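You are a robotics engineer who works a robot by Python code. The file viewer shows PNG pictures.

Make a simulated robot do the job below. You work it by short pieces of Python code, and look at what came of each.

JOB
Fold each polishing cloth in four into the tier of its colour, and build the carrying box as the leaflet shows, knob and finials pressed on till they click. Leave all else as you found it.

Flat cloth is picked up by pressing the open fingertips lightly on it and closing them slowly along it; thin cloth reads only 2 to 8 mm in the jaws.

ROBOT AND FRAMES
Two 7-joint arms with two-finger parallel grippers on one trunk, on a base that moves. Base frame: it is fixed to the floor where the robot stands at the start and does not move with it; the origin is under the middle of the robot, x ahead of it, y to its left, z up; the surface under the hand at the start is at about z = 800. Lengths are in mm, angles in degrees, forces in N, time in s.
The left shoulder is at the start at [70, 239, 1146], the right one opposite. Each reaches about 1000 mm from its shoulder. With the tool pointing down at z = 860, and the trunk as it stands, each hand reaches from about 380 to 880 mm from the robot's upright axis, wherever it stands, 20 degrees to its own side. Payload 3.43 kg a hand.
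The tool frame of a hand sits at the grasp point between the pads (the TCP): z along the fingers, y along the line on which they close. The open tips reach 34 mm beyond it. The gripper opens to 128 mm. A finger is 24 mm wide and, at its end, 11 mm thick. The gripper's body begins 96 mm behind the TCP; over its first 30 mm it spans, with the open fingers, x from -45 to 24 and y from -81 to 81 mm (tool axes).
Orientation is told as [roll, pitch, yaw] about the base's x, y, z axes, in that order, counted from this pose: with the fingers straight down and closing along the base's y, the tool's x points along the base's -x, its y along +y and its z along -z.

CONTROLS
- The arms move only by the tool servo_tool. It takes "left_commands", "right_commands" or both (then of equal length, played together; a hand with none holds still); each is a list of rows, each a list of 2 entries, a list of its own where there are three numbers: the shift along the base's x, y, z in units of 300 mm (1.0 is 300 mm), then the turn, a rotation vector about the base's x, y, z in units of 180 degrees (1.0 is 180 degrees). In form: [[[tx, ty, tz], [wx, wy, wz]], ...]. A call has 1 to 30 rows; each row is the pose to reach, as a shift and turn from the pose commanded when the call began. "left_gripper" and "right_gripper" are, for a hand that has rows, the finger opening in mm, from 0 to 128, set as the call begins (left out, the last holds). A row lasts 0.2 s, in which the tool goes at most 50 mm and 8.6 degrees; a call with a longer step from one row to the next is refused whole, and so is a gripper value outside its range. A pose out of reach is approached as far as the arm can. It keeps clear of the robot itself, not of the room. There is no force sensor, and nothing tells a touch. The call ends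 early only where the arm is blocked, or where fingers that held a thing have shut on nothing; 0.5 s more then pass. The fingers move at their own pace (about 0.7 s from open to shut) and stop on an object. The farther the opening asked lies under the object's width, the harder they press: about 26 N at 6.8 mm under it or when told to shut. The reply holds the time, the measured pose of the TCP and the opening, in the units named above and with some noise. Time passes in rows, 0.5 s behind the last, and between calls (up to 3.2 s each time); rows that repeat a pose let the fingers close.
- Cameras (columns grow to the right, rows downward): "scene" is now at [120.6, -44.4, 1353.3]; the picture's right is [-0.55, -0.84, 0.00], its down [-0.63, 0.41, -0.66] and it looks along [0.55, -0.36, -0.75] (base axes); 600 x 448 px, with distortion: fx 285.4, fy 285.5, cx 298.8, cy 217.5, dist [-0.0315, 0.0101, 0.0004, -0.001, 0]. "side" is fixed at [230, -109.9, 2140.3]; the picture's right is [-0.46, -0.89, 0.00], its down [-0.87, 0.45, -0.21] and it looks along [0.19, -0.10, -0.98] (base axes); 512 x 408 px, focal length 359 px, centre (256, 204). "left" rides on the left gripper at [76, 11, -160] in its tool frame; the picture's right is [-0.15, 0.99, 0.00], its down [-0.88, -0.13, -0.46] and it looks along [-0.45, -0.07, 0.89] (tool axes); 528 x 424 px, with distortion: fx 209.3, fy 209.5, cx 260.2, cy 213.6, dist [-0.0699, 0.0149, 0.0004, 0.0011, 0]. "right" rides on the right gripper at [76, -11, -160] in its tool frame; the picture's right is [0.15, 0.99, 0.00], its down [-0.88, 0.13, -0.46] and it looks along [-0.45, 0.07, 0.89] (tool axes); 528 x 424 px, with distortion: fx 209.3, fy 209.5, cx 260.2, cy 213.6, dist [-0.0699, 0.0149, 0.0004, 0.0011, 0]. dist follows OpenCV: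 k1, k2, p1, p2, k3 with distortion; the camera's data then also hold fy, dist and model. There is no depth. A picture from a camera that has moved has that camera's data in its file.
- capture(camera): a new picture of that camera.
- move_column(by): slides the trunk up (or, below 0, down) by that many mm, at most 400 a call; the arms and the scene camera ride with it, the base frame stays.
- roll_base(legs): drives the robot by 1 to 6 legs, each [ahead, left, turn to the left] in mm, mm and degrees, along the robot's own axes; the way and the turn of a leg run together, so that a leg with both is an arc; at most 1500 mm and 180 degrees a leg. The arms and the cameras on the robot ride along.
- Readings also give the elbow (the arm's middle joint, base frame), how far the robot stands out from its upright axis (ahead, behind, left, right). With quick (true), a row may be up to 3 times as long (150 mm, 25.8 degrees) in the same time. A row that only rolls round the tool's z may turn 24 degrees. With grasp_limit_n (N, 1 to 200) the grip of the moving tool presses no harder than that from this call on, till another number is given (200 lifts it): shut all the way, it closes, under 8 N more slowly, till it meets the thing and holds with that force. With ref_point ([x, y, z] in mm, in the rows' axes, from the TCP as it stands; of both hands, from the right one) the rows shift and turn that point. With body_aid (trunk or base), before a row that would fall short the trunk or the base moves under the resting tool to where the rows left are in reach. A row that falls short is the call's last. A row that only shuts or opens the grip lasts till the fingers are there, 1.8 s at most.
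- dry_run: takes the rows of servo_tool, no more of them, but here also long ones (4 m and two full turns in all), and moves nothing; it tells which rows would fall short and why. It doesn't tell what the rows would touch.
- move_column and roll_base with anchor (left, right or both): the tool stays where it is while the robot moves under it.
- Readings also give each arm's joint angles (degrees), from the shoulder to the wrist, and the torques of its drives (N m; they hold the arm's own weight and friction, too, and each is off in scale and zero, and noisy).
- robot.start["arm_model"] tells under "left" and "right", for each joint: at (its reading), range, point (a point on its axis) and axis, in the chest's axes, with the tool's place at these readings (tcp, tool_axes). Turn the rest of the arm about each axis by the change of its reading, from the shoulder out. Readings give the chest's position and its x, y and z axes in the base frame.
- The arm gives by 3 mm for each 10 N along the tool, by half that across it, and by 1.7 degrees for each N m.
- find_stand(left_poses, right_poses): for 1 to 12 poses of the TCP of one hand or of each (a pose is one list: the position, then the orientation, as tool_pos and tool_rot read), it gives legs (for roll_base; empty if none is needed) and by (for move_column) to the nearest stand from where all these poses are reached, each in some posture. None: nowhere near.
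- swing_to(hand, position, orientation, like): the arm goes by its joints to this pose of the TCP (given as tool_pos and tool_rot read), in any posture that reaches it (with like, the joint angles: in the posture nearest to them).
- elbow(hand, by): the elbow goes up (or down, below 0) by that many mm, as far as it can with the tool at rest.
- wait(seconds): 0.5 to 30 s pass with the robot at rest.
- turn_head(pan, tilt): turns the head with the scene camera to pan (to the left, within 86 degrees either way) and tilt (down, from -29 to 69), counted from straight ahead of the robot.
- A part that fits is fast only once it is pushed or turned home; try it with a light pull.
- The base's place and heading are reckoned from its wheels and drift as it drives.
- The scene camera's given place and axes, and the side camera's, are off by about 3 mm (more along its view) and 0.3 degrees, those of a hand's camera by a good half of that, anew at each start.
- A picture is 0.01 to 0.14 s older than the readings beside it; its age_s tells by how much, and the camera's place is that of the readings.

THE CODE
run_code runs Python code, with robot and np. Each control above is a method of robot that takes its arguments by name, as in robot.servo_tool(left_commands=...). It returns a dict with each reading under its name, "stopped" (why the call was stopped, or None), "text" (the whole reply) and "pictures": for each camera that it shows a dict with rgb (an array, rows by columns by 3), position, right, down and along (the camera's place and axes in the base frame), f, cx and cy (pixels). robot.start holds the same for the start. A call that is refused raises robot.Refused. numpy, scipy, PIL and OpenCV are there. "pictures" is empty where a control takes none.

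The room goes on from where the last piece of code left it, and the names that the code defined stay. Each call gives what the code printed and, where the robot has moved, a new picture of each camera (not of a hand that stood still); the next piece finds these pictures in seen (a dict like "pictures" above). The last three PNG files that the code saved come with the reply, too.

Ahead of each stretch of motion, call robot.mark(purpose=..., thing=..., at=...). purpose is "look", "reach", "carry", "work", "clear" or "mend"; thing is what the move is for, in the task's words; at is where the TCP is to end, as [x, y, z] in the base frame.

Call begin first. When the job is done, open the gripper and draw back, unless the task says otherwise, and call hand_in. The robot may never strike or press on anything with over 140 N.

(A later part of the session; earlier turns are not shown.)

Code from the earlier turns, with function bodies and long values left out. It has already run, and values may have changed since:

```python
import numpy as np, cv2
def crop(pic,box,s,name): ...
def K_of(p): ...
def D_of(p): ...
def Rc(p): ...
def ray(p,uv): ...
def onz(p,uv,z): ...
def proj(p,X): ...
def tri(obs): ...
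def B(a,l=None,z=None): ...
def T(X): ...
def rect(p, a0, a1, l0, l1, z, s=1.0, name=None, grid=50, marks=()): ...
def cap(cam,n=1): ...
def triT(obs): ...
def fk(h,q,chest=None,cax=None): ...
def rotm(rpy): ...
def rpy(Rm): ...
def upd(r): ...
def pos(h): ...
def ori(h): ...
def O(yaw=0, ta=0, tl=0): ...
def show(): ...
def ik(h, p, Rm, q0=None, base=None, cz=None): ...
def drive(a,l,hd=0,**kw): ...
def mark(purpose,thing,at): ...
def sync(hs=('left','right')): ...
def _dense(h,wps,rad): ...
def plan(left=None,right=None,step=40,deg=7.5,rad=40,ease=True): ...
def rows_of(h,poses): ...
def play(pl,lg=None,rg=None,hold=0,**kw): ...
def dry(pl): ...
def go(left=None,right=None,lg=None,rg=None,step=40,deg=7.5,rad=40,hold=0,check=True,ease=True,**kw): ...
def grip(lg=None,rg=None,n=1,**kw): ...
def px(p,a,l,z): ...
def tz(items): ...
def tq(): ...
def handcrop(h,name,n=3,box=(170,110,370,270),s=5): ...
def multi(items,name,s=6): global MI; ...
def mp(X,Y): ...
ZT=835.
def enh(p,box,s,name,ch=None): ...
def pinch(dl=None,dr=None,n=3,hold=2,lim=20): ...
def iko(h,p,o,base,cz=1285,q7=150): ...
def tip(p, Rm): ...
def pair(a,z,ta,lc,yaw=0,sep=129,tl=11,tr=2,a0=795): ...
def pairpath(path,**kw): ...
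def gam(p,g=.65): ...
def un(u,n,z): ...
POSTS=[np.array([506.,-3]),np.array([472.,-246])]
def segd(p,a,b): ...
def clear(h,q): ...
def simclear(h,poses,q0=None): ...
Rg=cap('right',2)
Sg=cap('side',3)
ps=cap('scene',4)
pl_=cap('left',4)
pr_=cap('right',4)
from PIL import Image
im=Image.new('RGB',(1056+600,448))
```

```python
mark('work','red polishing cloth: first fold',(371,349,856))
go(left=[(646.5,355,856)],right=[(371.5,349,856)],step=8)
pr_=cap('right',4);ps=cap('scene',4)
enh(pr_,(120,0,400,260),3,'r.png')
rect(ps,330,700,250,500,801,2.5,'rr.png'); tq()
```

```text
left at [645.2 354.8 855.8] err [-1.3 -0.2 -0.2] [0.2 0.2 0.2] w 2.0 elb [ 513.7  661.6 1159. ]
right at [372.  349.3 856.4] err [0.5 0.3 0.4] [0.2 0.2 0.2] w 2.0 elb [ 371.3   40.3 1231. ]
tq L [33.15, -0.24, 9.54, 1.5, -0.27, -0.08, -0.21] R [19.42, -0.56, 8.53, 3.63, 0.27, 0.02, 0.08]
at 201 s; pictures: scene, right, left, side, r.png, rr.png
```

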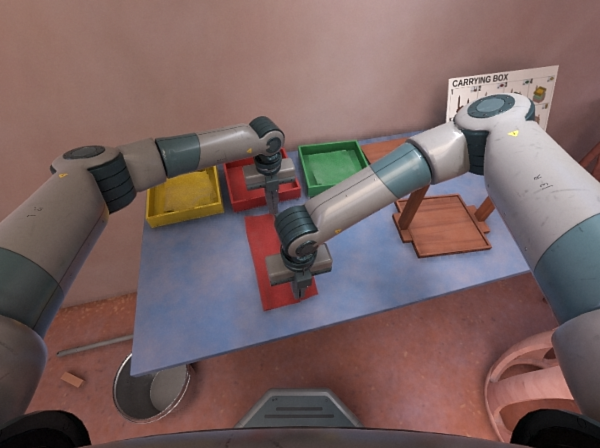

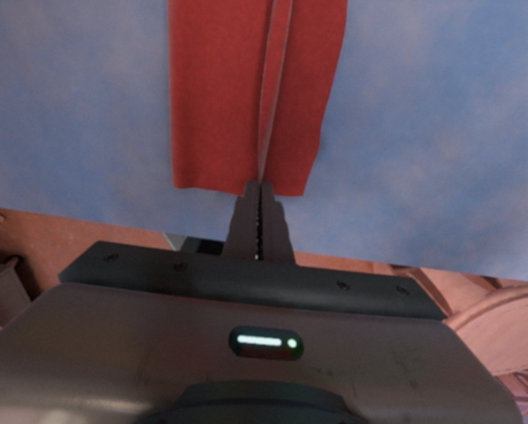

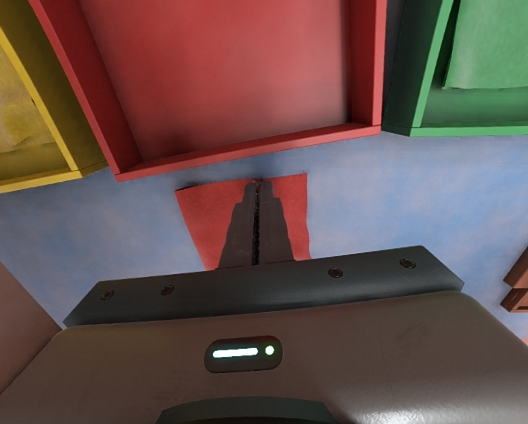

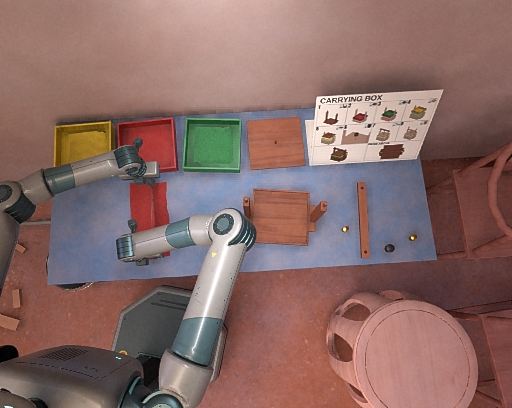

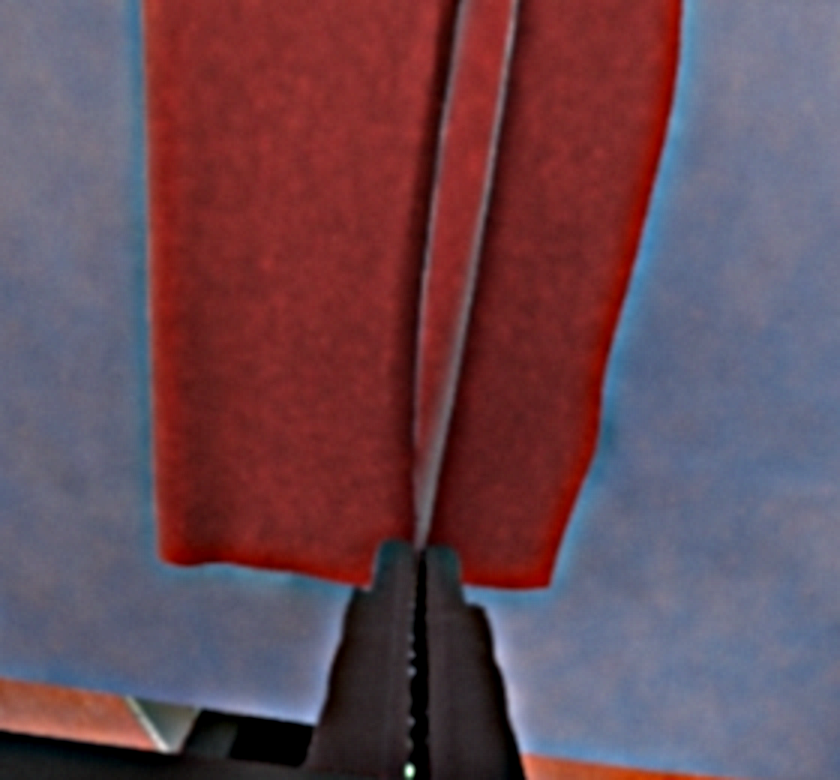

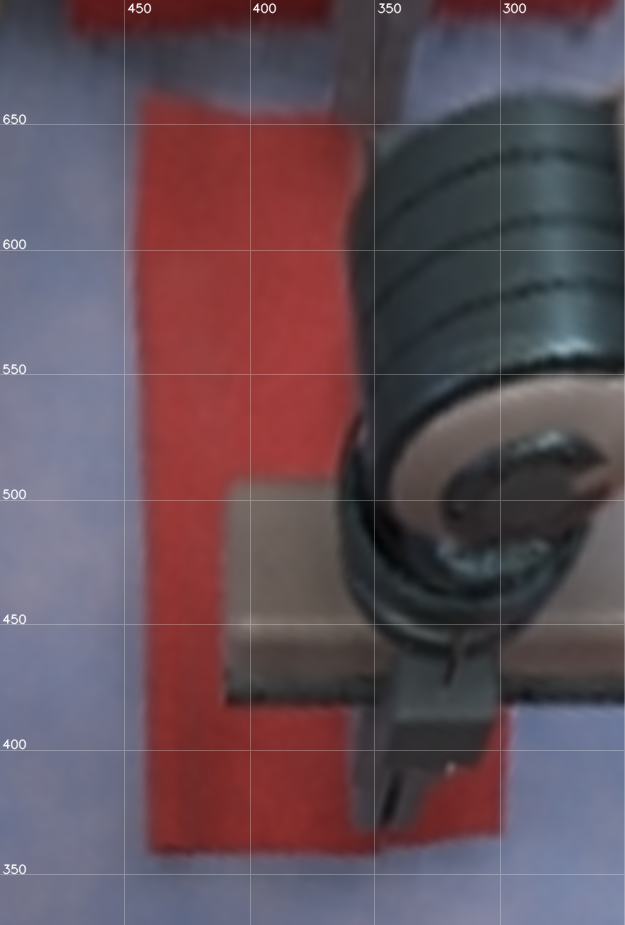

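```python
pl_=cap('left',4)
a=rect(pr_,330,700,270,480,801,3,None,grid=10*5);b=rect(pl_,330,700,270,480,801,3,None)
Image.fromarray(np.hstack([a,b])).save('rr.png')
def edges_l(p,aa,z=801,l0=260,l1=500):
    L=np.arange(l0,l1,.5);out=[]
    for a in aa:
        uv=proj(p,B(np.stack([np.full_like(L,a),L,np.full_like(L,z)],-1))).astype(np.float32)
        c=cv2.remap(p['rgb'],uv[None,:,0],uv[None,:,1],cv2.INTER_LINEAR)[0].astype(float)
        m=(c[:,0]-c[:,2])>20
        if m.any(): out.append((a,L[m].min(),L[m].max()))
    return out
print(edges_l(pr_,[375,400,430,460,490,515]))
print(edges_l(pl_,[600,620,640,648]))
```

```text
[(375, np.float64(302.0), np.float64(446.0)), (400, np.float64(300.5), np.float64(446.0)), (430, np.float64(299.5), np.float64(446.0)), (460, np.float64(301.5), np.float64(446.5)), (490, np.float64(301.0), np.float64(446.5)), (515, np.float64(301.5), np.float64(447.0))]
[(600, np.float64(308.5), np.float64(450.0)), (620, np.float64(306.5), np.float64(451.0)), (640, np.float64(306.0), np.float64(451.5)), (648, np.float64(305.5), np.float64(451.5))]
at 201 s; pictures: rr.png
```

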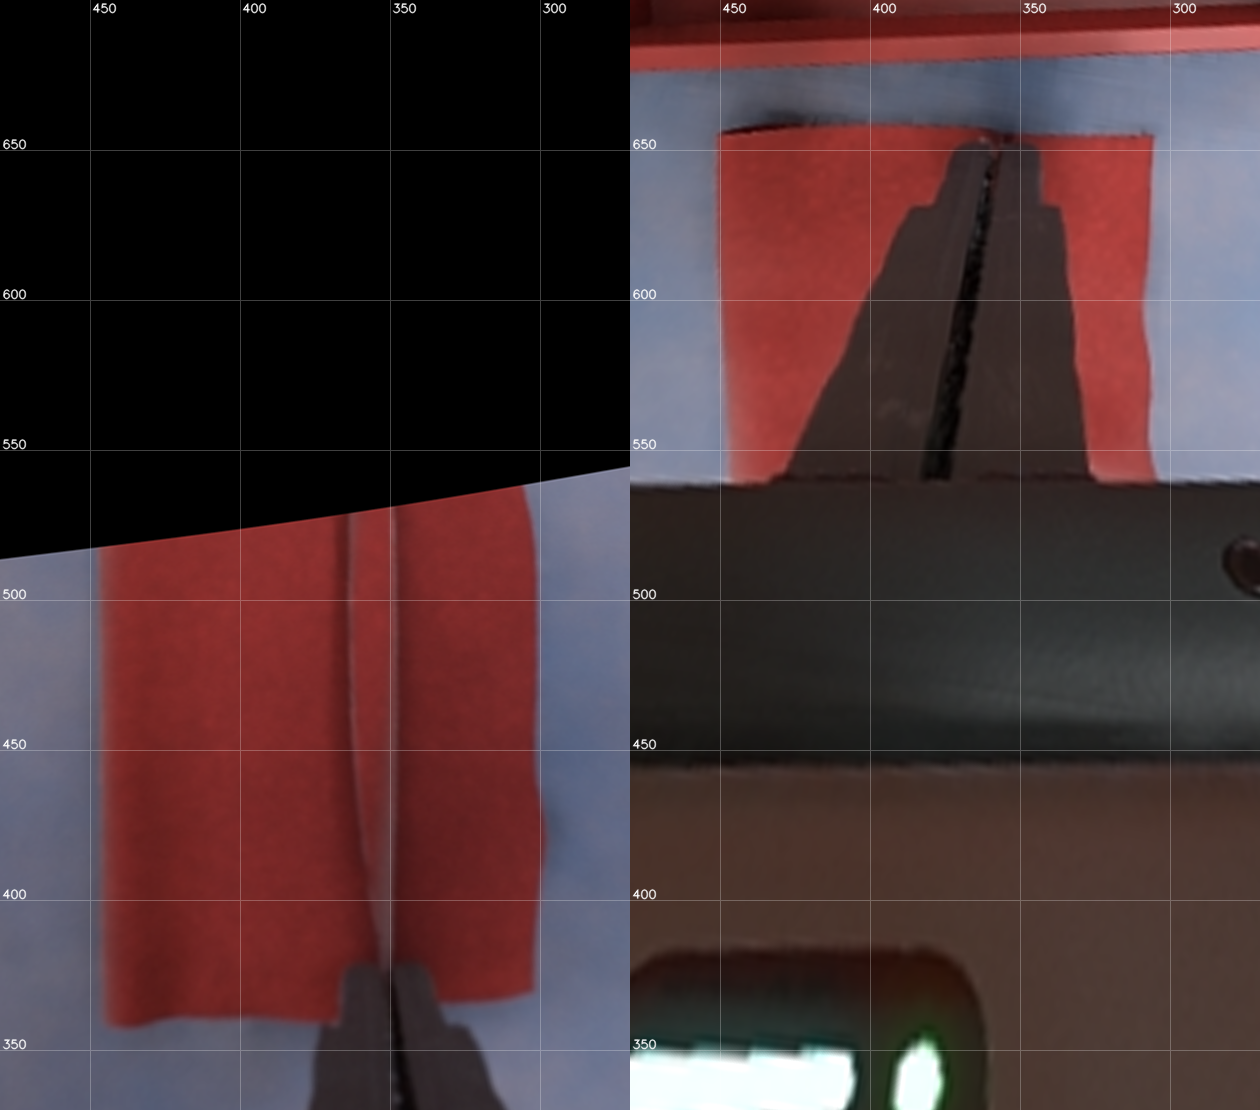

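```python
mark('work','red polishing cloth: first fold',(371,360,848))
go(left=[(647,357,840),(647,368,840),(647,366,849)],right=[(371,351,840),(371,362,840),(371,360,849)],step=8,rad=4)
pr_=cap('right',4);pl_=cap('left',4)
enh(pr_,(120,0,400,260),3,'r.png')
a=rect(pr_,330,700,270,480,801,3,None,grid=10*5);b=rect(pl_,330,700,270,480,801,3,None)
Image.fromarray(np.hstack([a,b])).save('rr.png')
print(edges_l(pr_,[375,400,430,460,490,515]))
print(edges_l(pl_,[600,620,640,648]))
```

```text
left at [645.2 365.4 849. ] err [-1.8 -0.6  0. ] [0.2 0.2 0.1] w 2.0 elb [ 511.9  670.6 1155. ]
right at [371.1 359.9 848.8] err [ 0.1 -0.1 -0.2] [0.2 0.1 0.2] w 2.0 elb [ 373.6   50.  1222. ]
[(375, np.float64(301.0), np.float64(445.0)), (400, np.float64(299.0), np.float64(445.5)), (430, np.float64(297.5), np.float64(446.0)), (460, np.float64(300.0), np.float64(446.0)), (490, np.float64(299.5), np.float64(447.0)), (515, np.float64(300.0), np.float64(447.0))]
[(600, np.float64(306.5), np.float64(449.0)), (620, np.float64(304.5), np.float64(450.0)), (640, np.float64(304.0), np.float64(450.0)), (648, np.float64(304.0), np.float64(450.0))]
at 203 s; pictures: scene, right, left, side, r.png, rr.png
```

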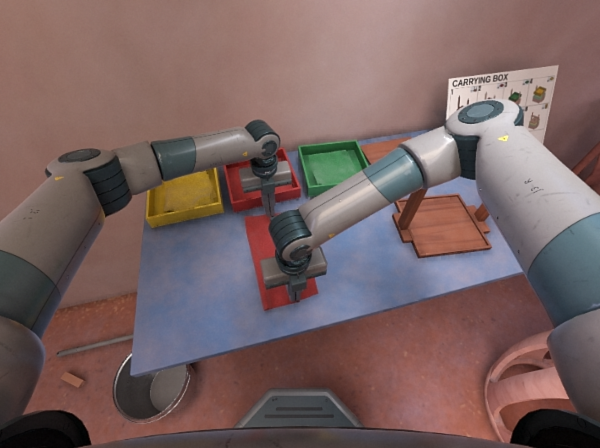

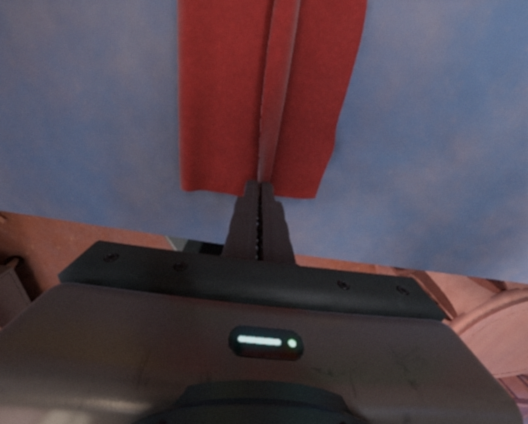

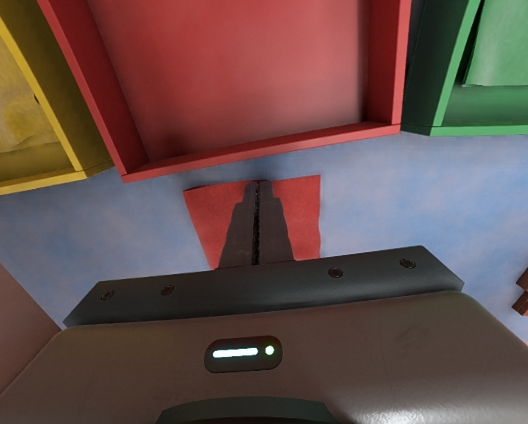

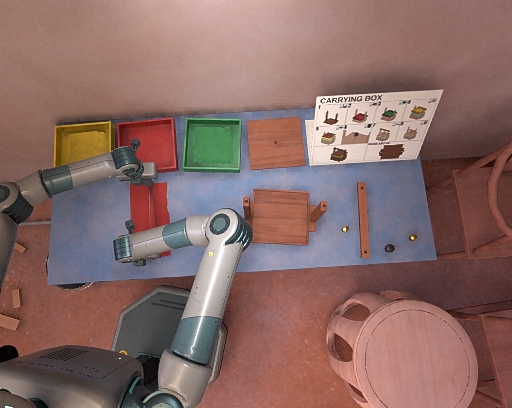

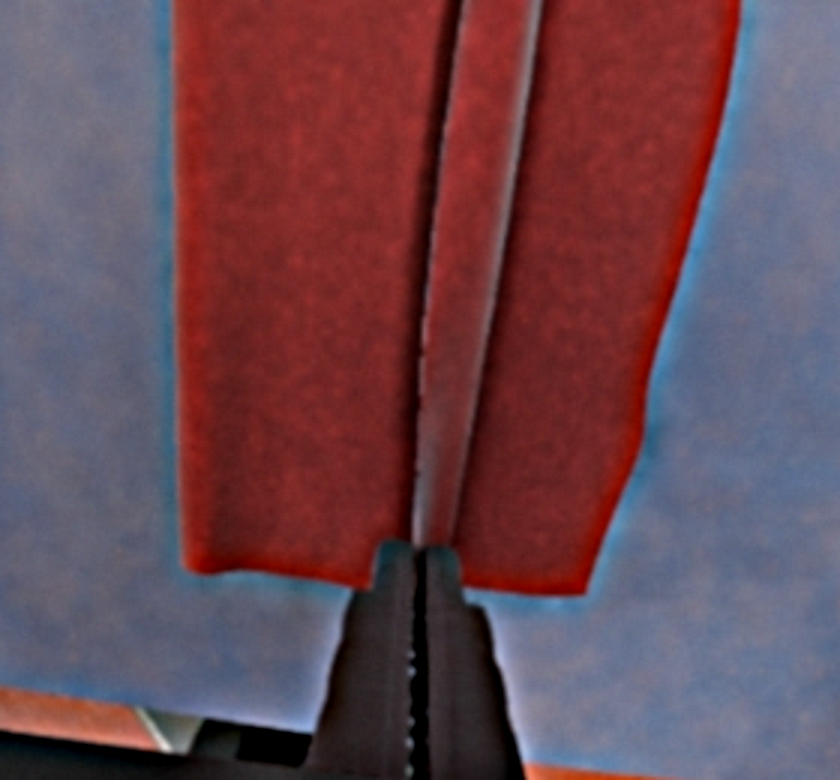

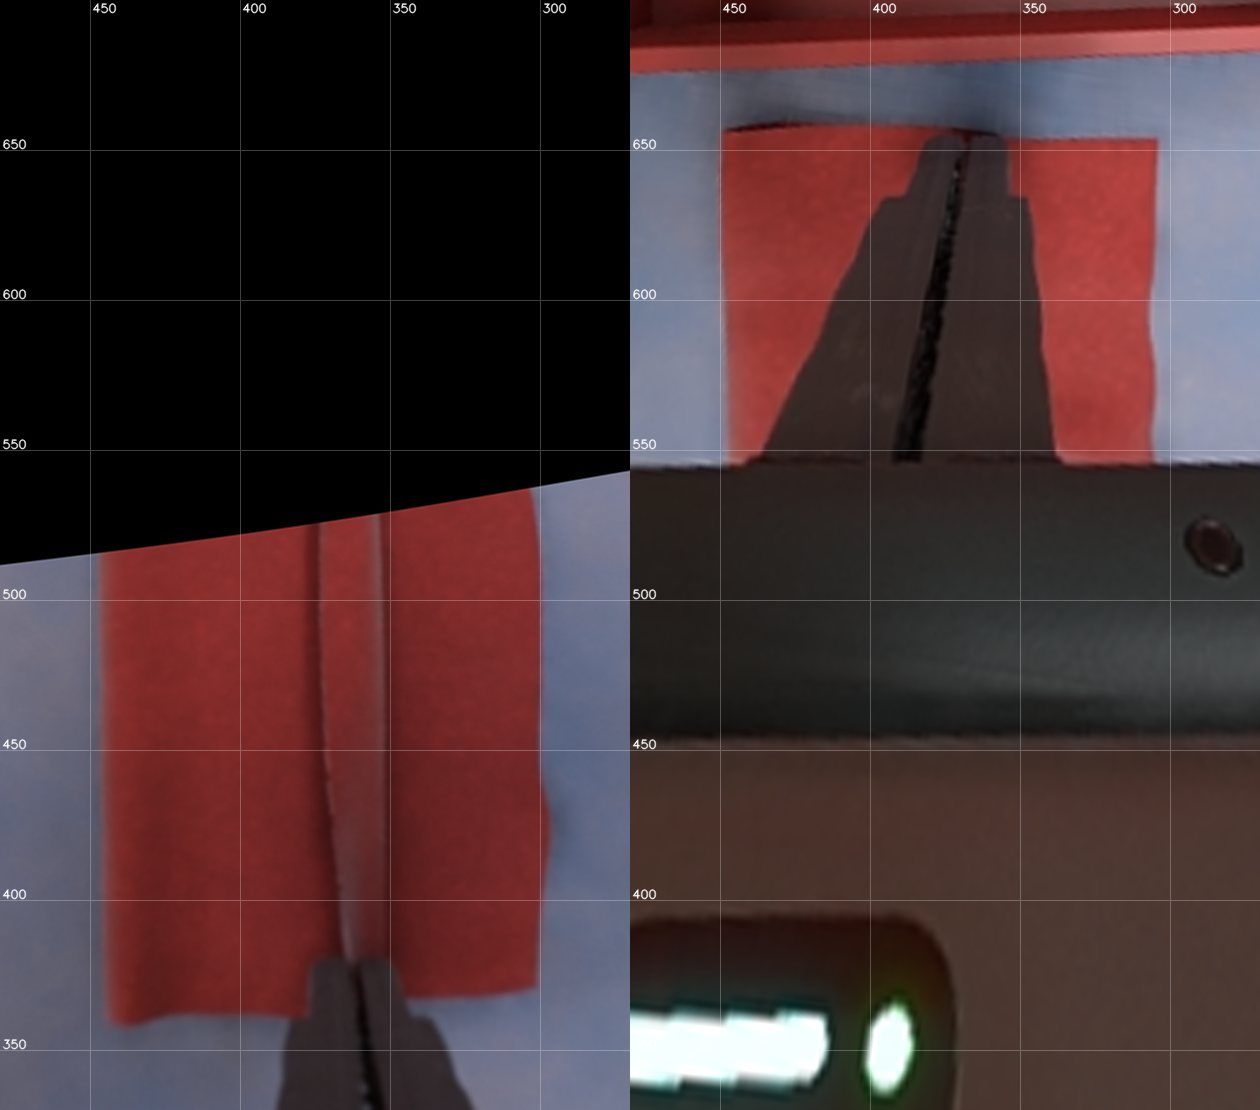

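```python
mark('work','red polishing cloth: first fold',(371,352,854))
go(left=[(647,358,854)],right=[(371,352,854)],step=10)
mark('clear','red polishing cloth',(385,335,915))
go(left=[(645,345,858),(632,341,915)],right=[(373,339,858),(385,335,915)],lg=60,rg=60,step=30,rad=10)
pr_=cap('right',4);pl_=cap('left',4)
enh(pr_,(120,0,400,260),3,'r.png')
a=rect(pr_,330,700,270,480,801,3,None,grid=10*5);b=rect(pl_,330,700,270,480,801,3,None)
Image.fromarray(np.hstack([a,b])).save('rr.png')
print(edges_l(pr_,[375,400,430,460,490,515,540,570]))
print(edges_l(pl_,[600,620,640,648]))
```

```text
left at [645.5 357.5 854.6] err [-1.5 -0.5  0.6] [0.2 0.2 0.1] w 2.0 elb [ 513.4  664.7 1157. ]
right at [371.1 351.7 853.8] err [ 0.1 -0.3 -0.2] [0.2 0.1 0.1] w 2.0 elb [ 373.3   43.3 1230. ]
left at [631.7 340.8 914.9] err [-0.3 -0.2 -0.1] [ 0.1  0.2 -0.3] w 59.5 elb [ 522.6  661.1 1190. ]
right at [385.1 335.2 915.1] err [0.1 0.2 0.1] [0.2 0.3 0.2] w 60.5 elb [ 366.8   20.8 1277. ]
[(375, np.float64(301.0), np.float64(446.0)), (400, np.float64(299.0), np.float64(446.5)), (430, np.float64(298.0), np.float64(446.5)), (460, np.float64(300.0), np.float64(447.0)), (490, np.float64(299.5), np.float64(447.5)), (515, np.float64(300.0), np.float64(447.5)), (540, np.float64(305.0), np.float64(447.5)), (570, np.float64(306.0), np.float64(311.0))]
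[(600, np.float64(306.0), np.float64(449.0)), (620, np.float64(304.5), np.float64(449.0)), (640, np.float64(304.0), np.float64(448.0)), (648, np.float64(303.5), np.float64(448.0))]
at 205 s; pictures: scene, right, left, side, r.png, rr.png
```

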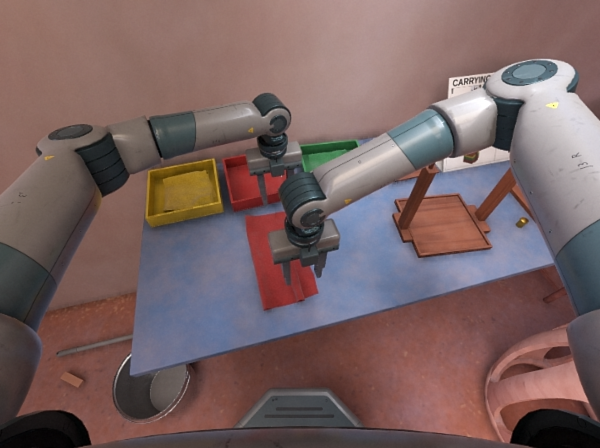

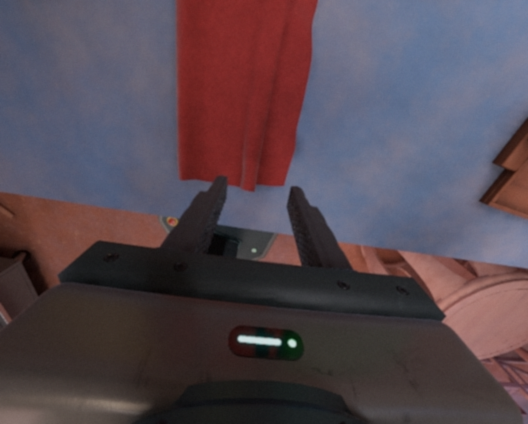

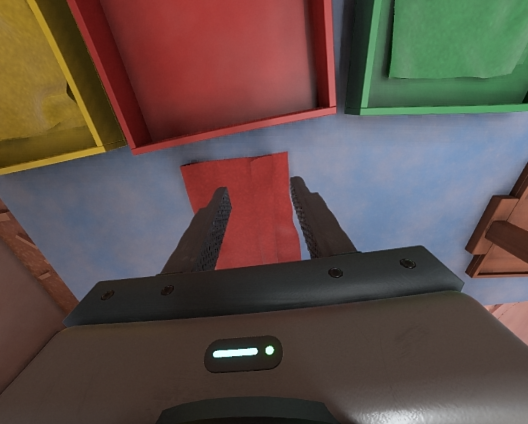

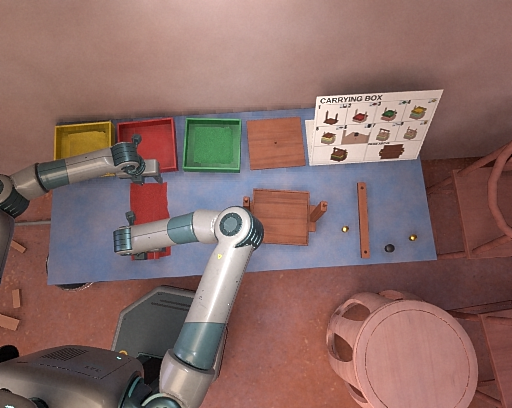

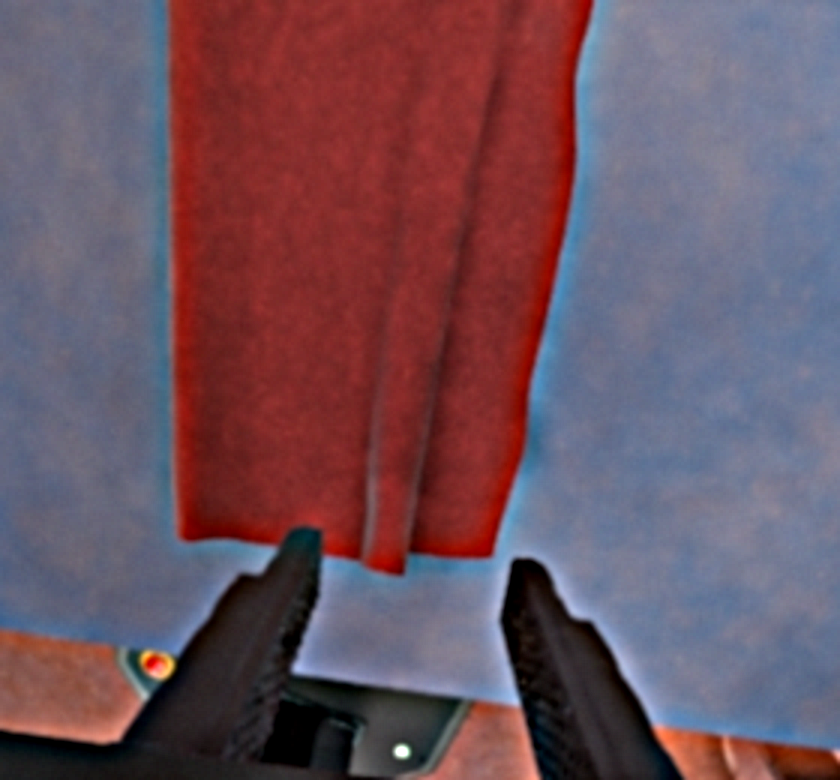

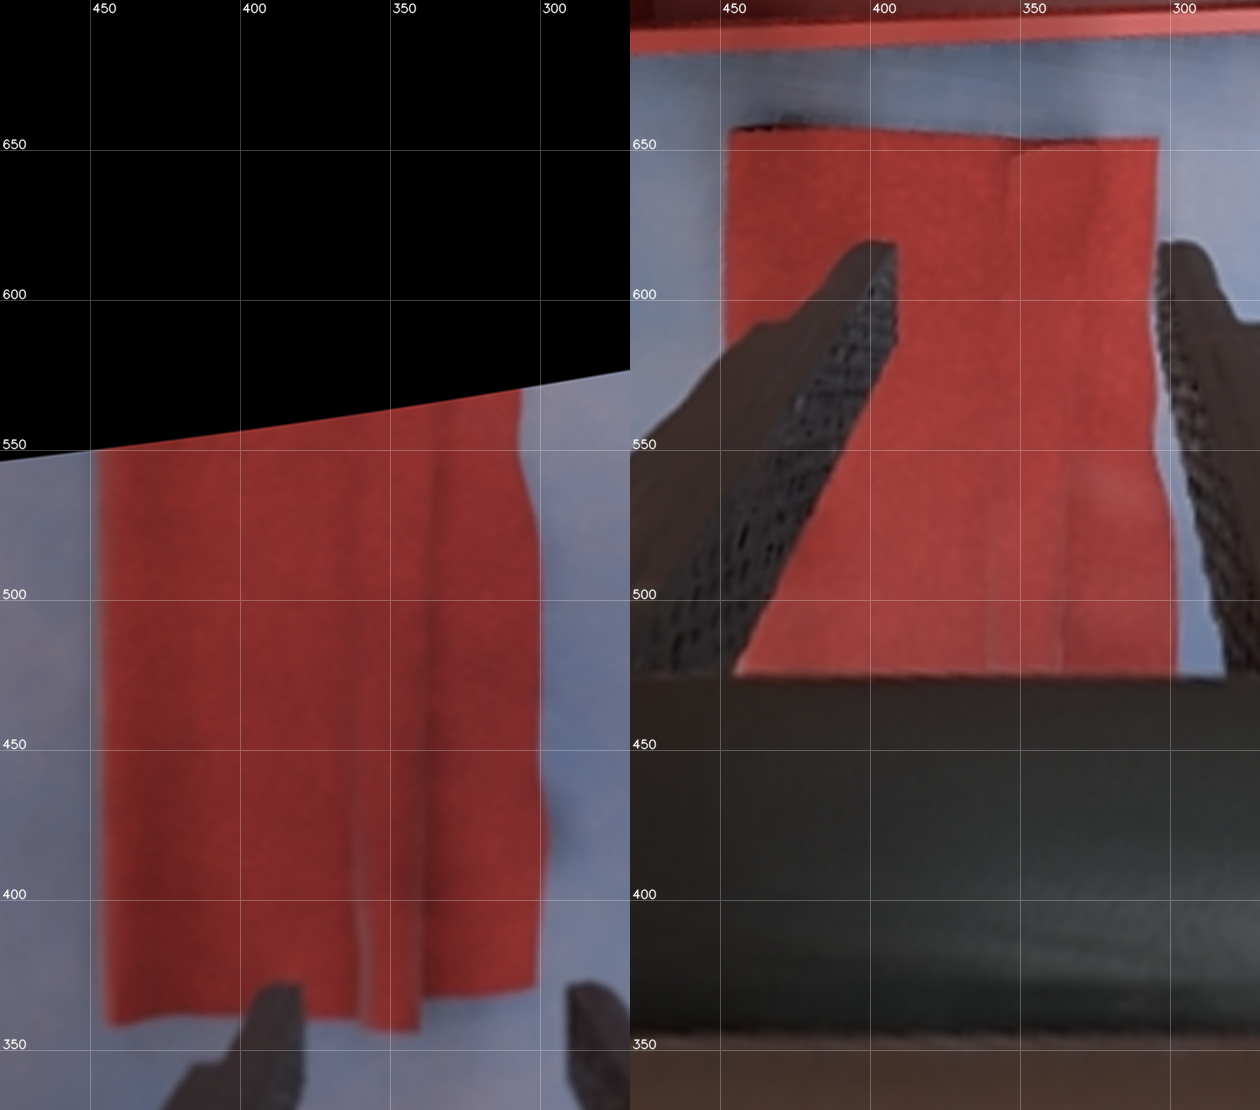

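```python
pl8=cap('left',10);pr8=cap('right',10);ps8=cap('scene',10)
def st(p,box,s,name):
    x0,y0,x1,y1=box
    im=np.array(Image.fromarray(p['rgb']).crop(box).resize(((x1-x0)*s,(y1-y0)*s),Image.BICUBIC)).astype(float)
    r=im[...,0]; m=(im[...,0]-im[...,2])>25
    lo,hi=np.percentile(r[m],[1,99.5]); g=np.clip((r-lo+10)/(hi-lo+20),0,1)*255
    Image.fromarray(np.hstack([im,np.stack([g]*3,-1)]).astype(np.uint8)).save(name)
st(pl8,(225,140,310,275),8,'l.png'); st(pr8,(220,60,310,200),8,'r.png'); st(ps8,(255,270,325,320),10,'s.png')
```

```text
at 205 s; pictures: l.png, r.png, s.png
```

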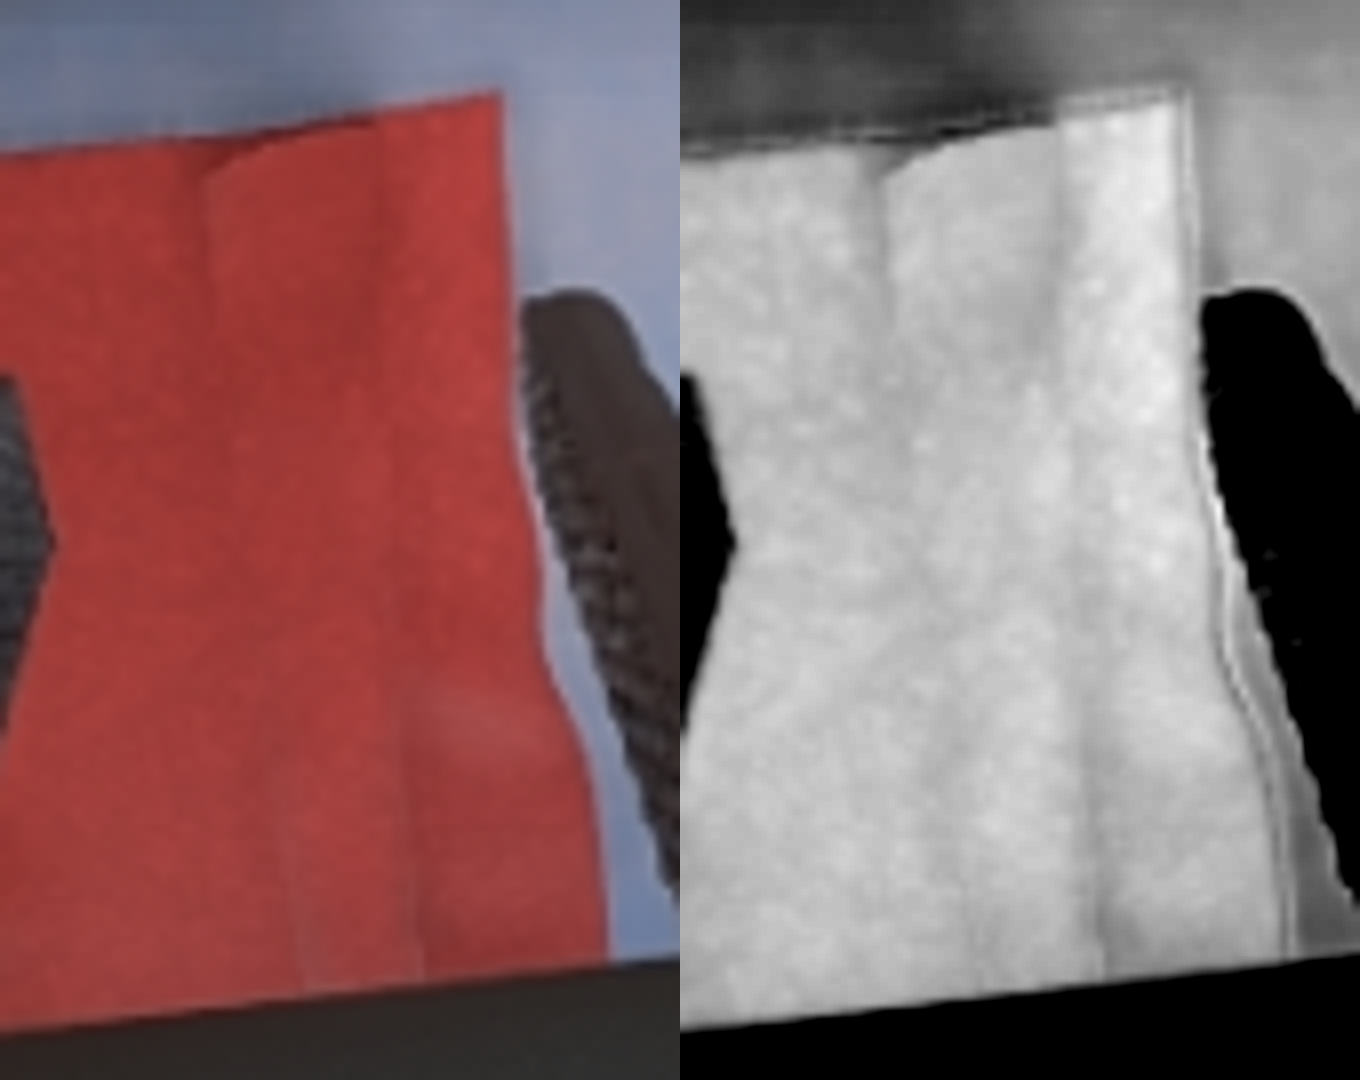

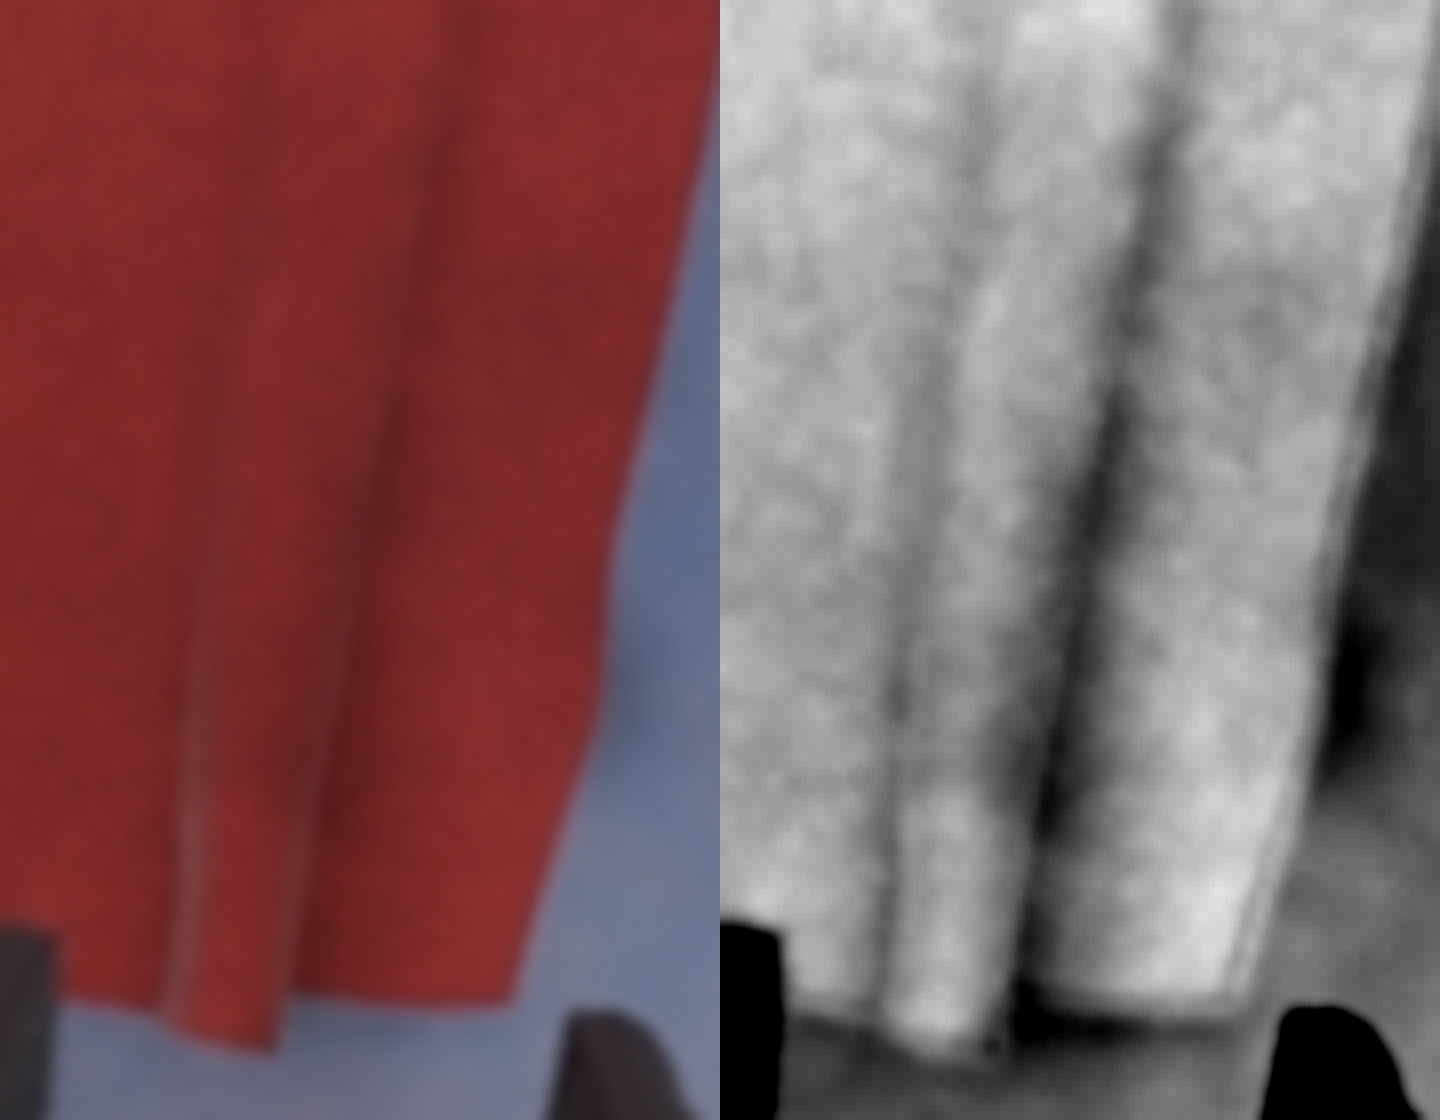

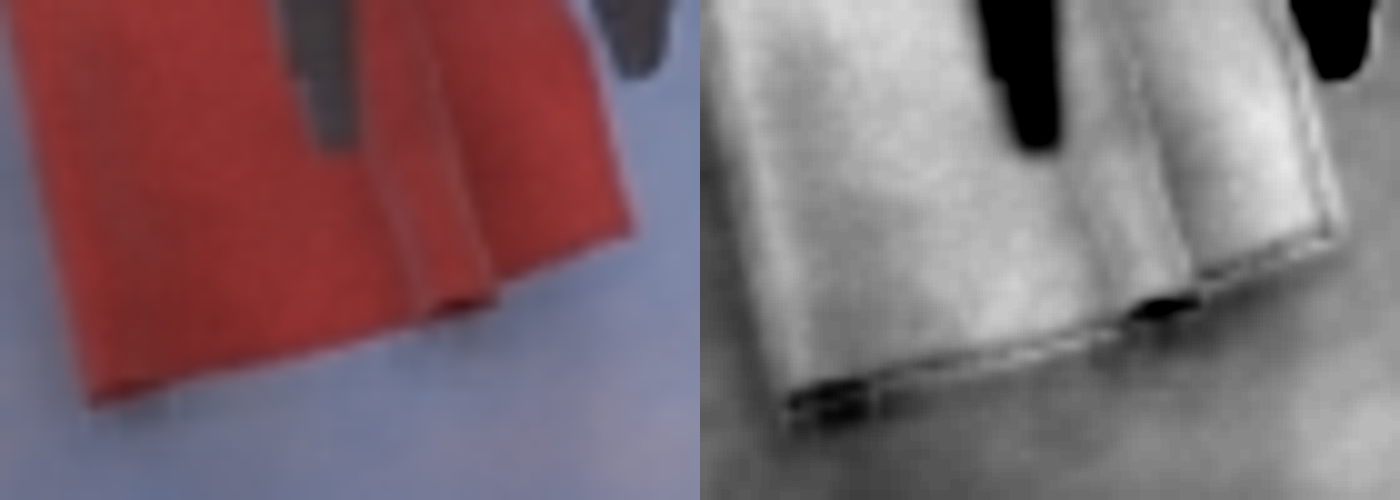

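```python
Rs=O(180,0,10)
def sw(a,l,z): # contact point of the -l finger (opening 20)
    return tip((a,l+17*np.cos(np.radians(10)),z+3),Rs)
L=[sw(596,353,825),sw(596,353,801.7)];R_=[sw(396,356,825),sw(396,356,801.7)]
pl=plan(left=L,right=R_,step=25,rad=10);print(dry(pl));simclear('right',pl['right'])
mark('mend','red polishing cloth: stroke the hem out',R_[-1][0])
go(left=L[:1],right=R_[:1],lg=20,rg=20,step=35)
go(left=L[1:],right=R_[1:],step=10)
go(left=[sw(596,333,801.7)],right=[sw(396,337,801.7)],step=6)
pr_=cap('right',4);pl_=cap('left',4)
a=rect(pr_,330,700,270,480,801,3,None,grid=10*5);b=rect(pl_,330,700,270,480,801,3,None)
Image.fromarray(np.hstack([a,b])).save('rr.png')
enh(pr_,(120,0,400,260),3,'r.png')
print(edges_l(pr_,[375,400,430,460,490,515,540,570]))
print(edges_l(pl_,[600,620,640,648]))
```

```text
every row is in reach
0 [387.  340.8 905.2] [  89.   15. -114.  119. -103.   68.   92.] 0.0 ((172, 'upper'), array([ 367.5,   19.5, 1265.5]))
3 [396.  366.8 848.4] [  82.   15. -115.  114. -109.   59.   89.] 0.0 ((135, 'upper'), array([ 358.6,   15.5, 1209.8]))
4 [396.  366.8 838.2] [  81.   15. -115.  113. -110.   59.   88.] 0.0 ((131, 'upper'), array([ 357.8,   16.9, 1202.7]))
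left at [595.2 363.8 862. ] err [-0.8 -0.   0.5] [-0.  -0.1 -0.2] w 19.5 elb [ 516.1  646.2 1168. ]
right at [396.  366.5 861.6] err [-0.  -0.4  0.1] [-0.2  0.2  0. ] w 20.5 elb [ 358.5   14.9 1221. ]
left at [595.2 363.6 838.9] err [-0.8 -0.2  0.7] [-0.1 -0.1 -0.2] w 19.8 elb [ 511.9  643.3 1155. ]
right at [395.7 366.8 839.2] err [-0.3 -0.   1. ] [-0.1  0.2  0. ] w 20.2 elb [ 356.3   17.3 1204. ]
left at [595.3 345.1 838.9] err [-0.7  1.2  0.7] [-0.  -0.1 -0.2] w 19.2 elb [ 509.6  623.7 1155. ]
right at [395.6 347.6 839.1] err [-0.4 -0.2  0.9] [-0.1  0.2  0. ] w 20.0 elb [ 350.2    1.4 1210. ]
[(375, np.float64(282.0), np.float64(428.0)), (400, np.float64(280.0), np.float64(428.5)), (430, np.float64(279.0), np.float64(429.0)), (460, np.float64(282.0), np.float64(429.5)), (490, np.float64(281.5), np.float64(430.0)), (515, np.float64(281.5), np.float64(430.0)), (540, np.float64(287.0), np.float64(430.5))]
[(600, np.float64(289.0), np.float64(434.0)), (620, np.float64(287.5), np.float64(434.5)), (640, np.float64(287.0), np.float64(434.0)), (648, np.float64(286.5), np.float64(433.5))]
at 209 s; pictures: scene, right, left, side, rr.png, r.png
```

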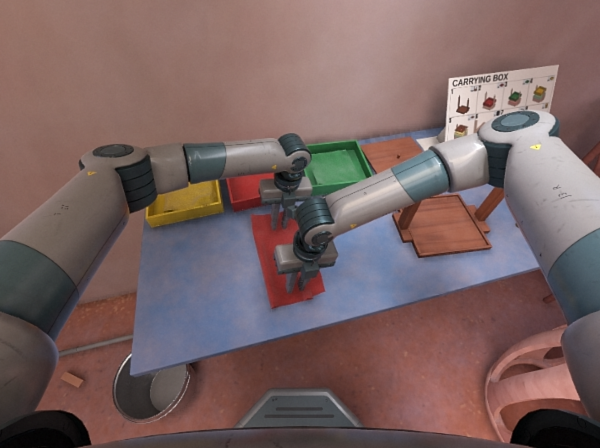

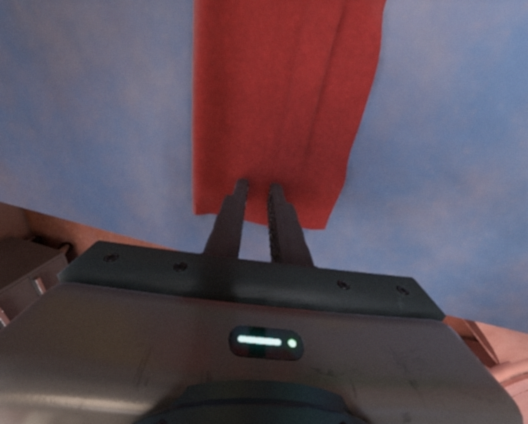

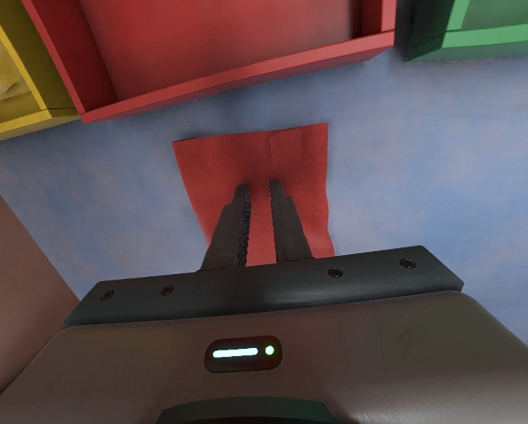

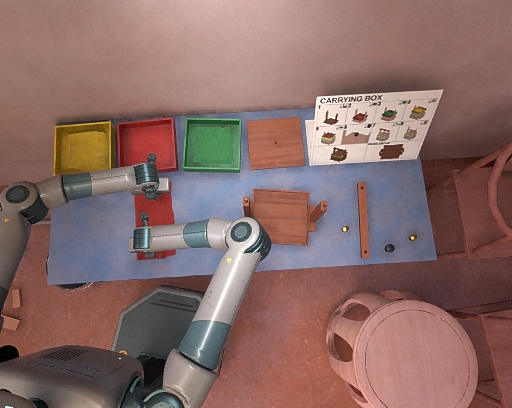

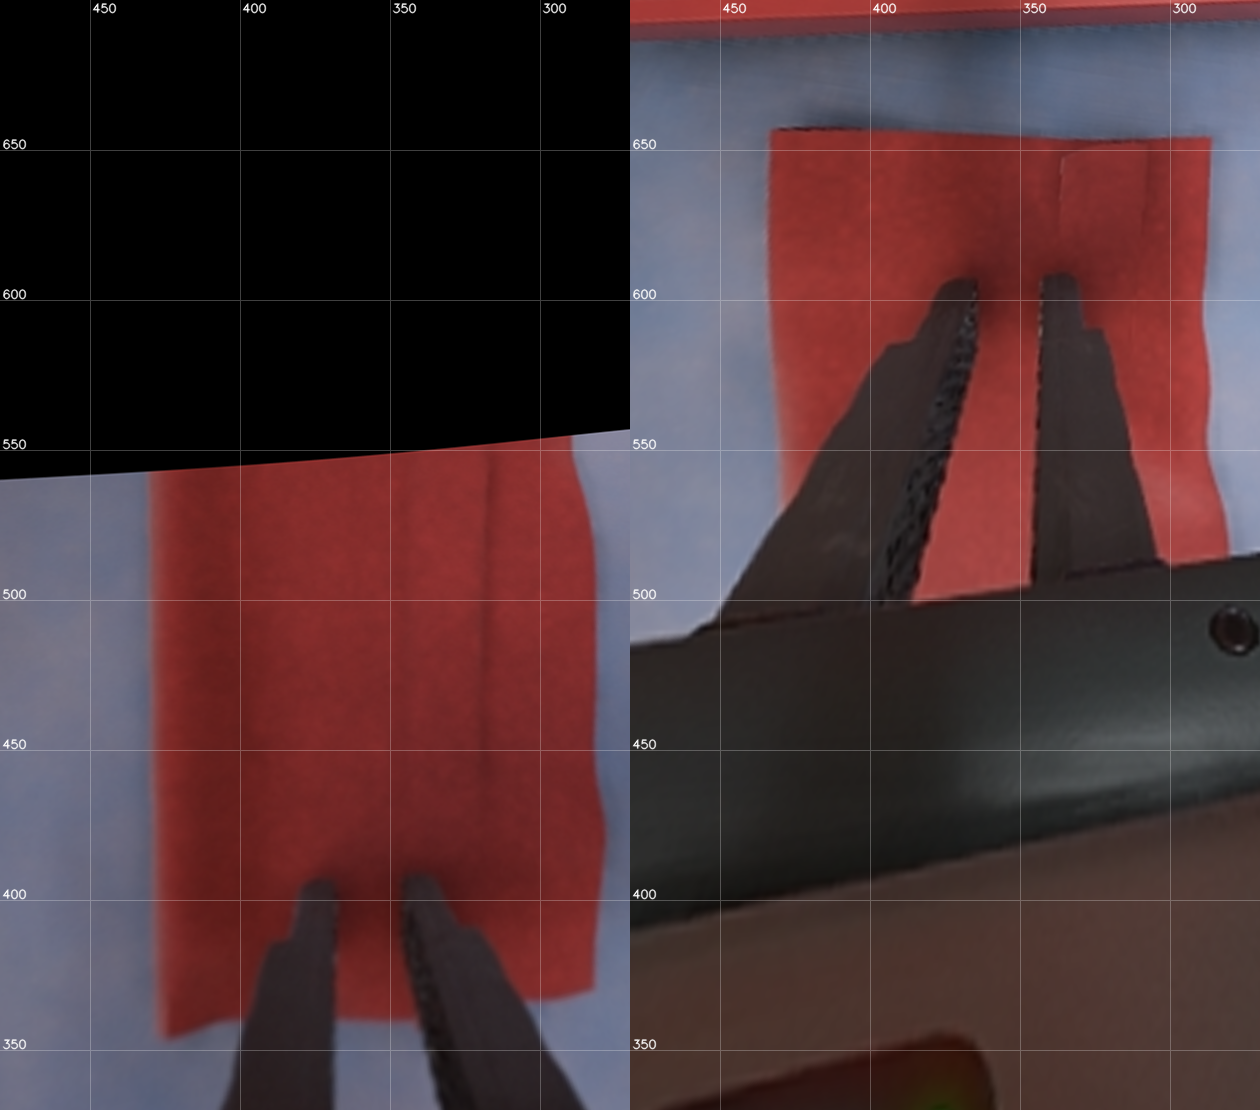

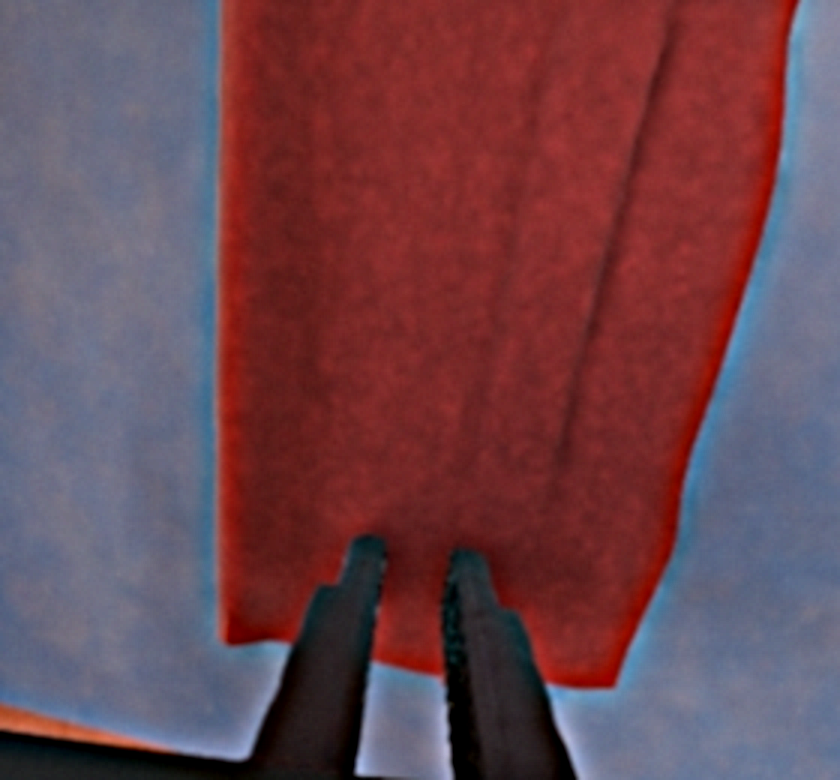

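```python
Ru=O(180,0,-0.7)
go(left=[tip((596,348,801),Ru)],right=[tip((396,352,801),Ru)],step=10,deg=5)
grip(48,48,n=1)
pr_=cap('right',4);pl_=cap('left',4)
a=rect(pr_,330,700,250,460,801,3,None,grid=10*5);b=rect(pl_,330,700,250,460,801,3,None)
Image.fromarray(np.hstack([a,b])).save('rr.png')
enh(pr_,(120,0,400,260),3,'r.png')
print(edges_l(pr_,[375,400,430,460,490,515,540,570]))
print(edges_l(pl_,[600,620,640,648]))
```

```text
left at [595.6 349.3 835.6] err [-0.4  0.9  0.6] [ 0.   0.  -0.1] w 19.5 elb [ 508.5  673.5 1144. ]
right at [395.1 352.5 835.9] err [-0.9  0.1  0.9] [0.2 0.  0. ] w 20.2 elb [ 373.6   50.  1219. ]
left at [595.6 348.6 835.7] err [-0.4  0.2  0.7] [ 0.   0.  -0.2] w 47.2 elb [ 508.5  673.5 1144. ]
right at [396.  352.7 835.9] err [0.  0.3 0.9] [0.2 0.  0. ] w 48.0 elb [ 374.5   50.4 1219. ]
[(375, np.float64(272.5), np.float64(417.5)), (400, np.float64(271.5), np.float64(417.5)), (430, np.float64(270.5), np.float64(418.5)), (460, np.float64(275.0), np.float64(420.0)), (490, np.float64(276.0), np.float64(422.0)), (515, np.float64(277.5), np.float64(424.0)), (540, np.float64(280.5), np.float64(406.5))]
[(600, np.float64(286.0), np.float64(429.5)), (620, np.float64(284.5), np.float64(429.5)), (640, np.float64(284.0), np.float64(429.0)), (648, np.float64(284.0), np.float64(429.0))]
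at 211 s; pictures: scene, right, left, side, rr.png, r.png
```

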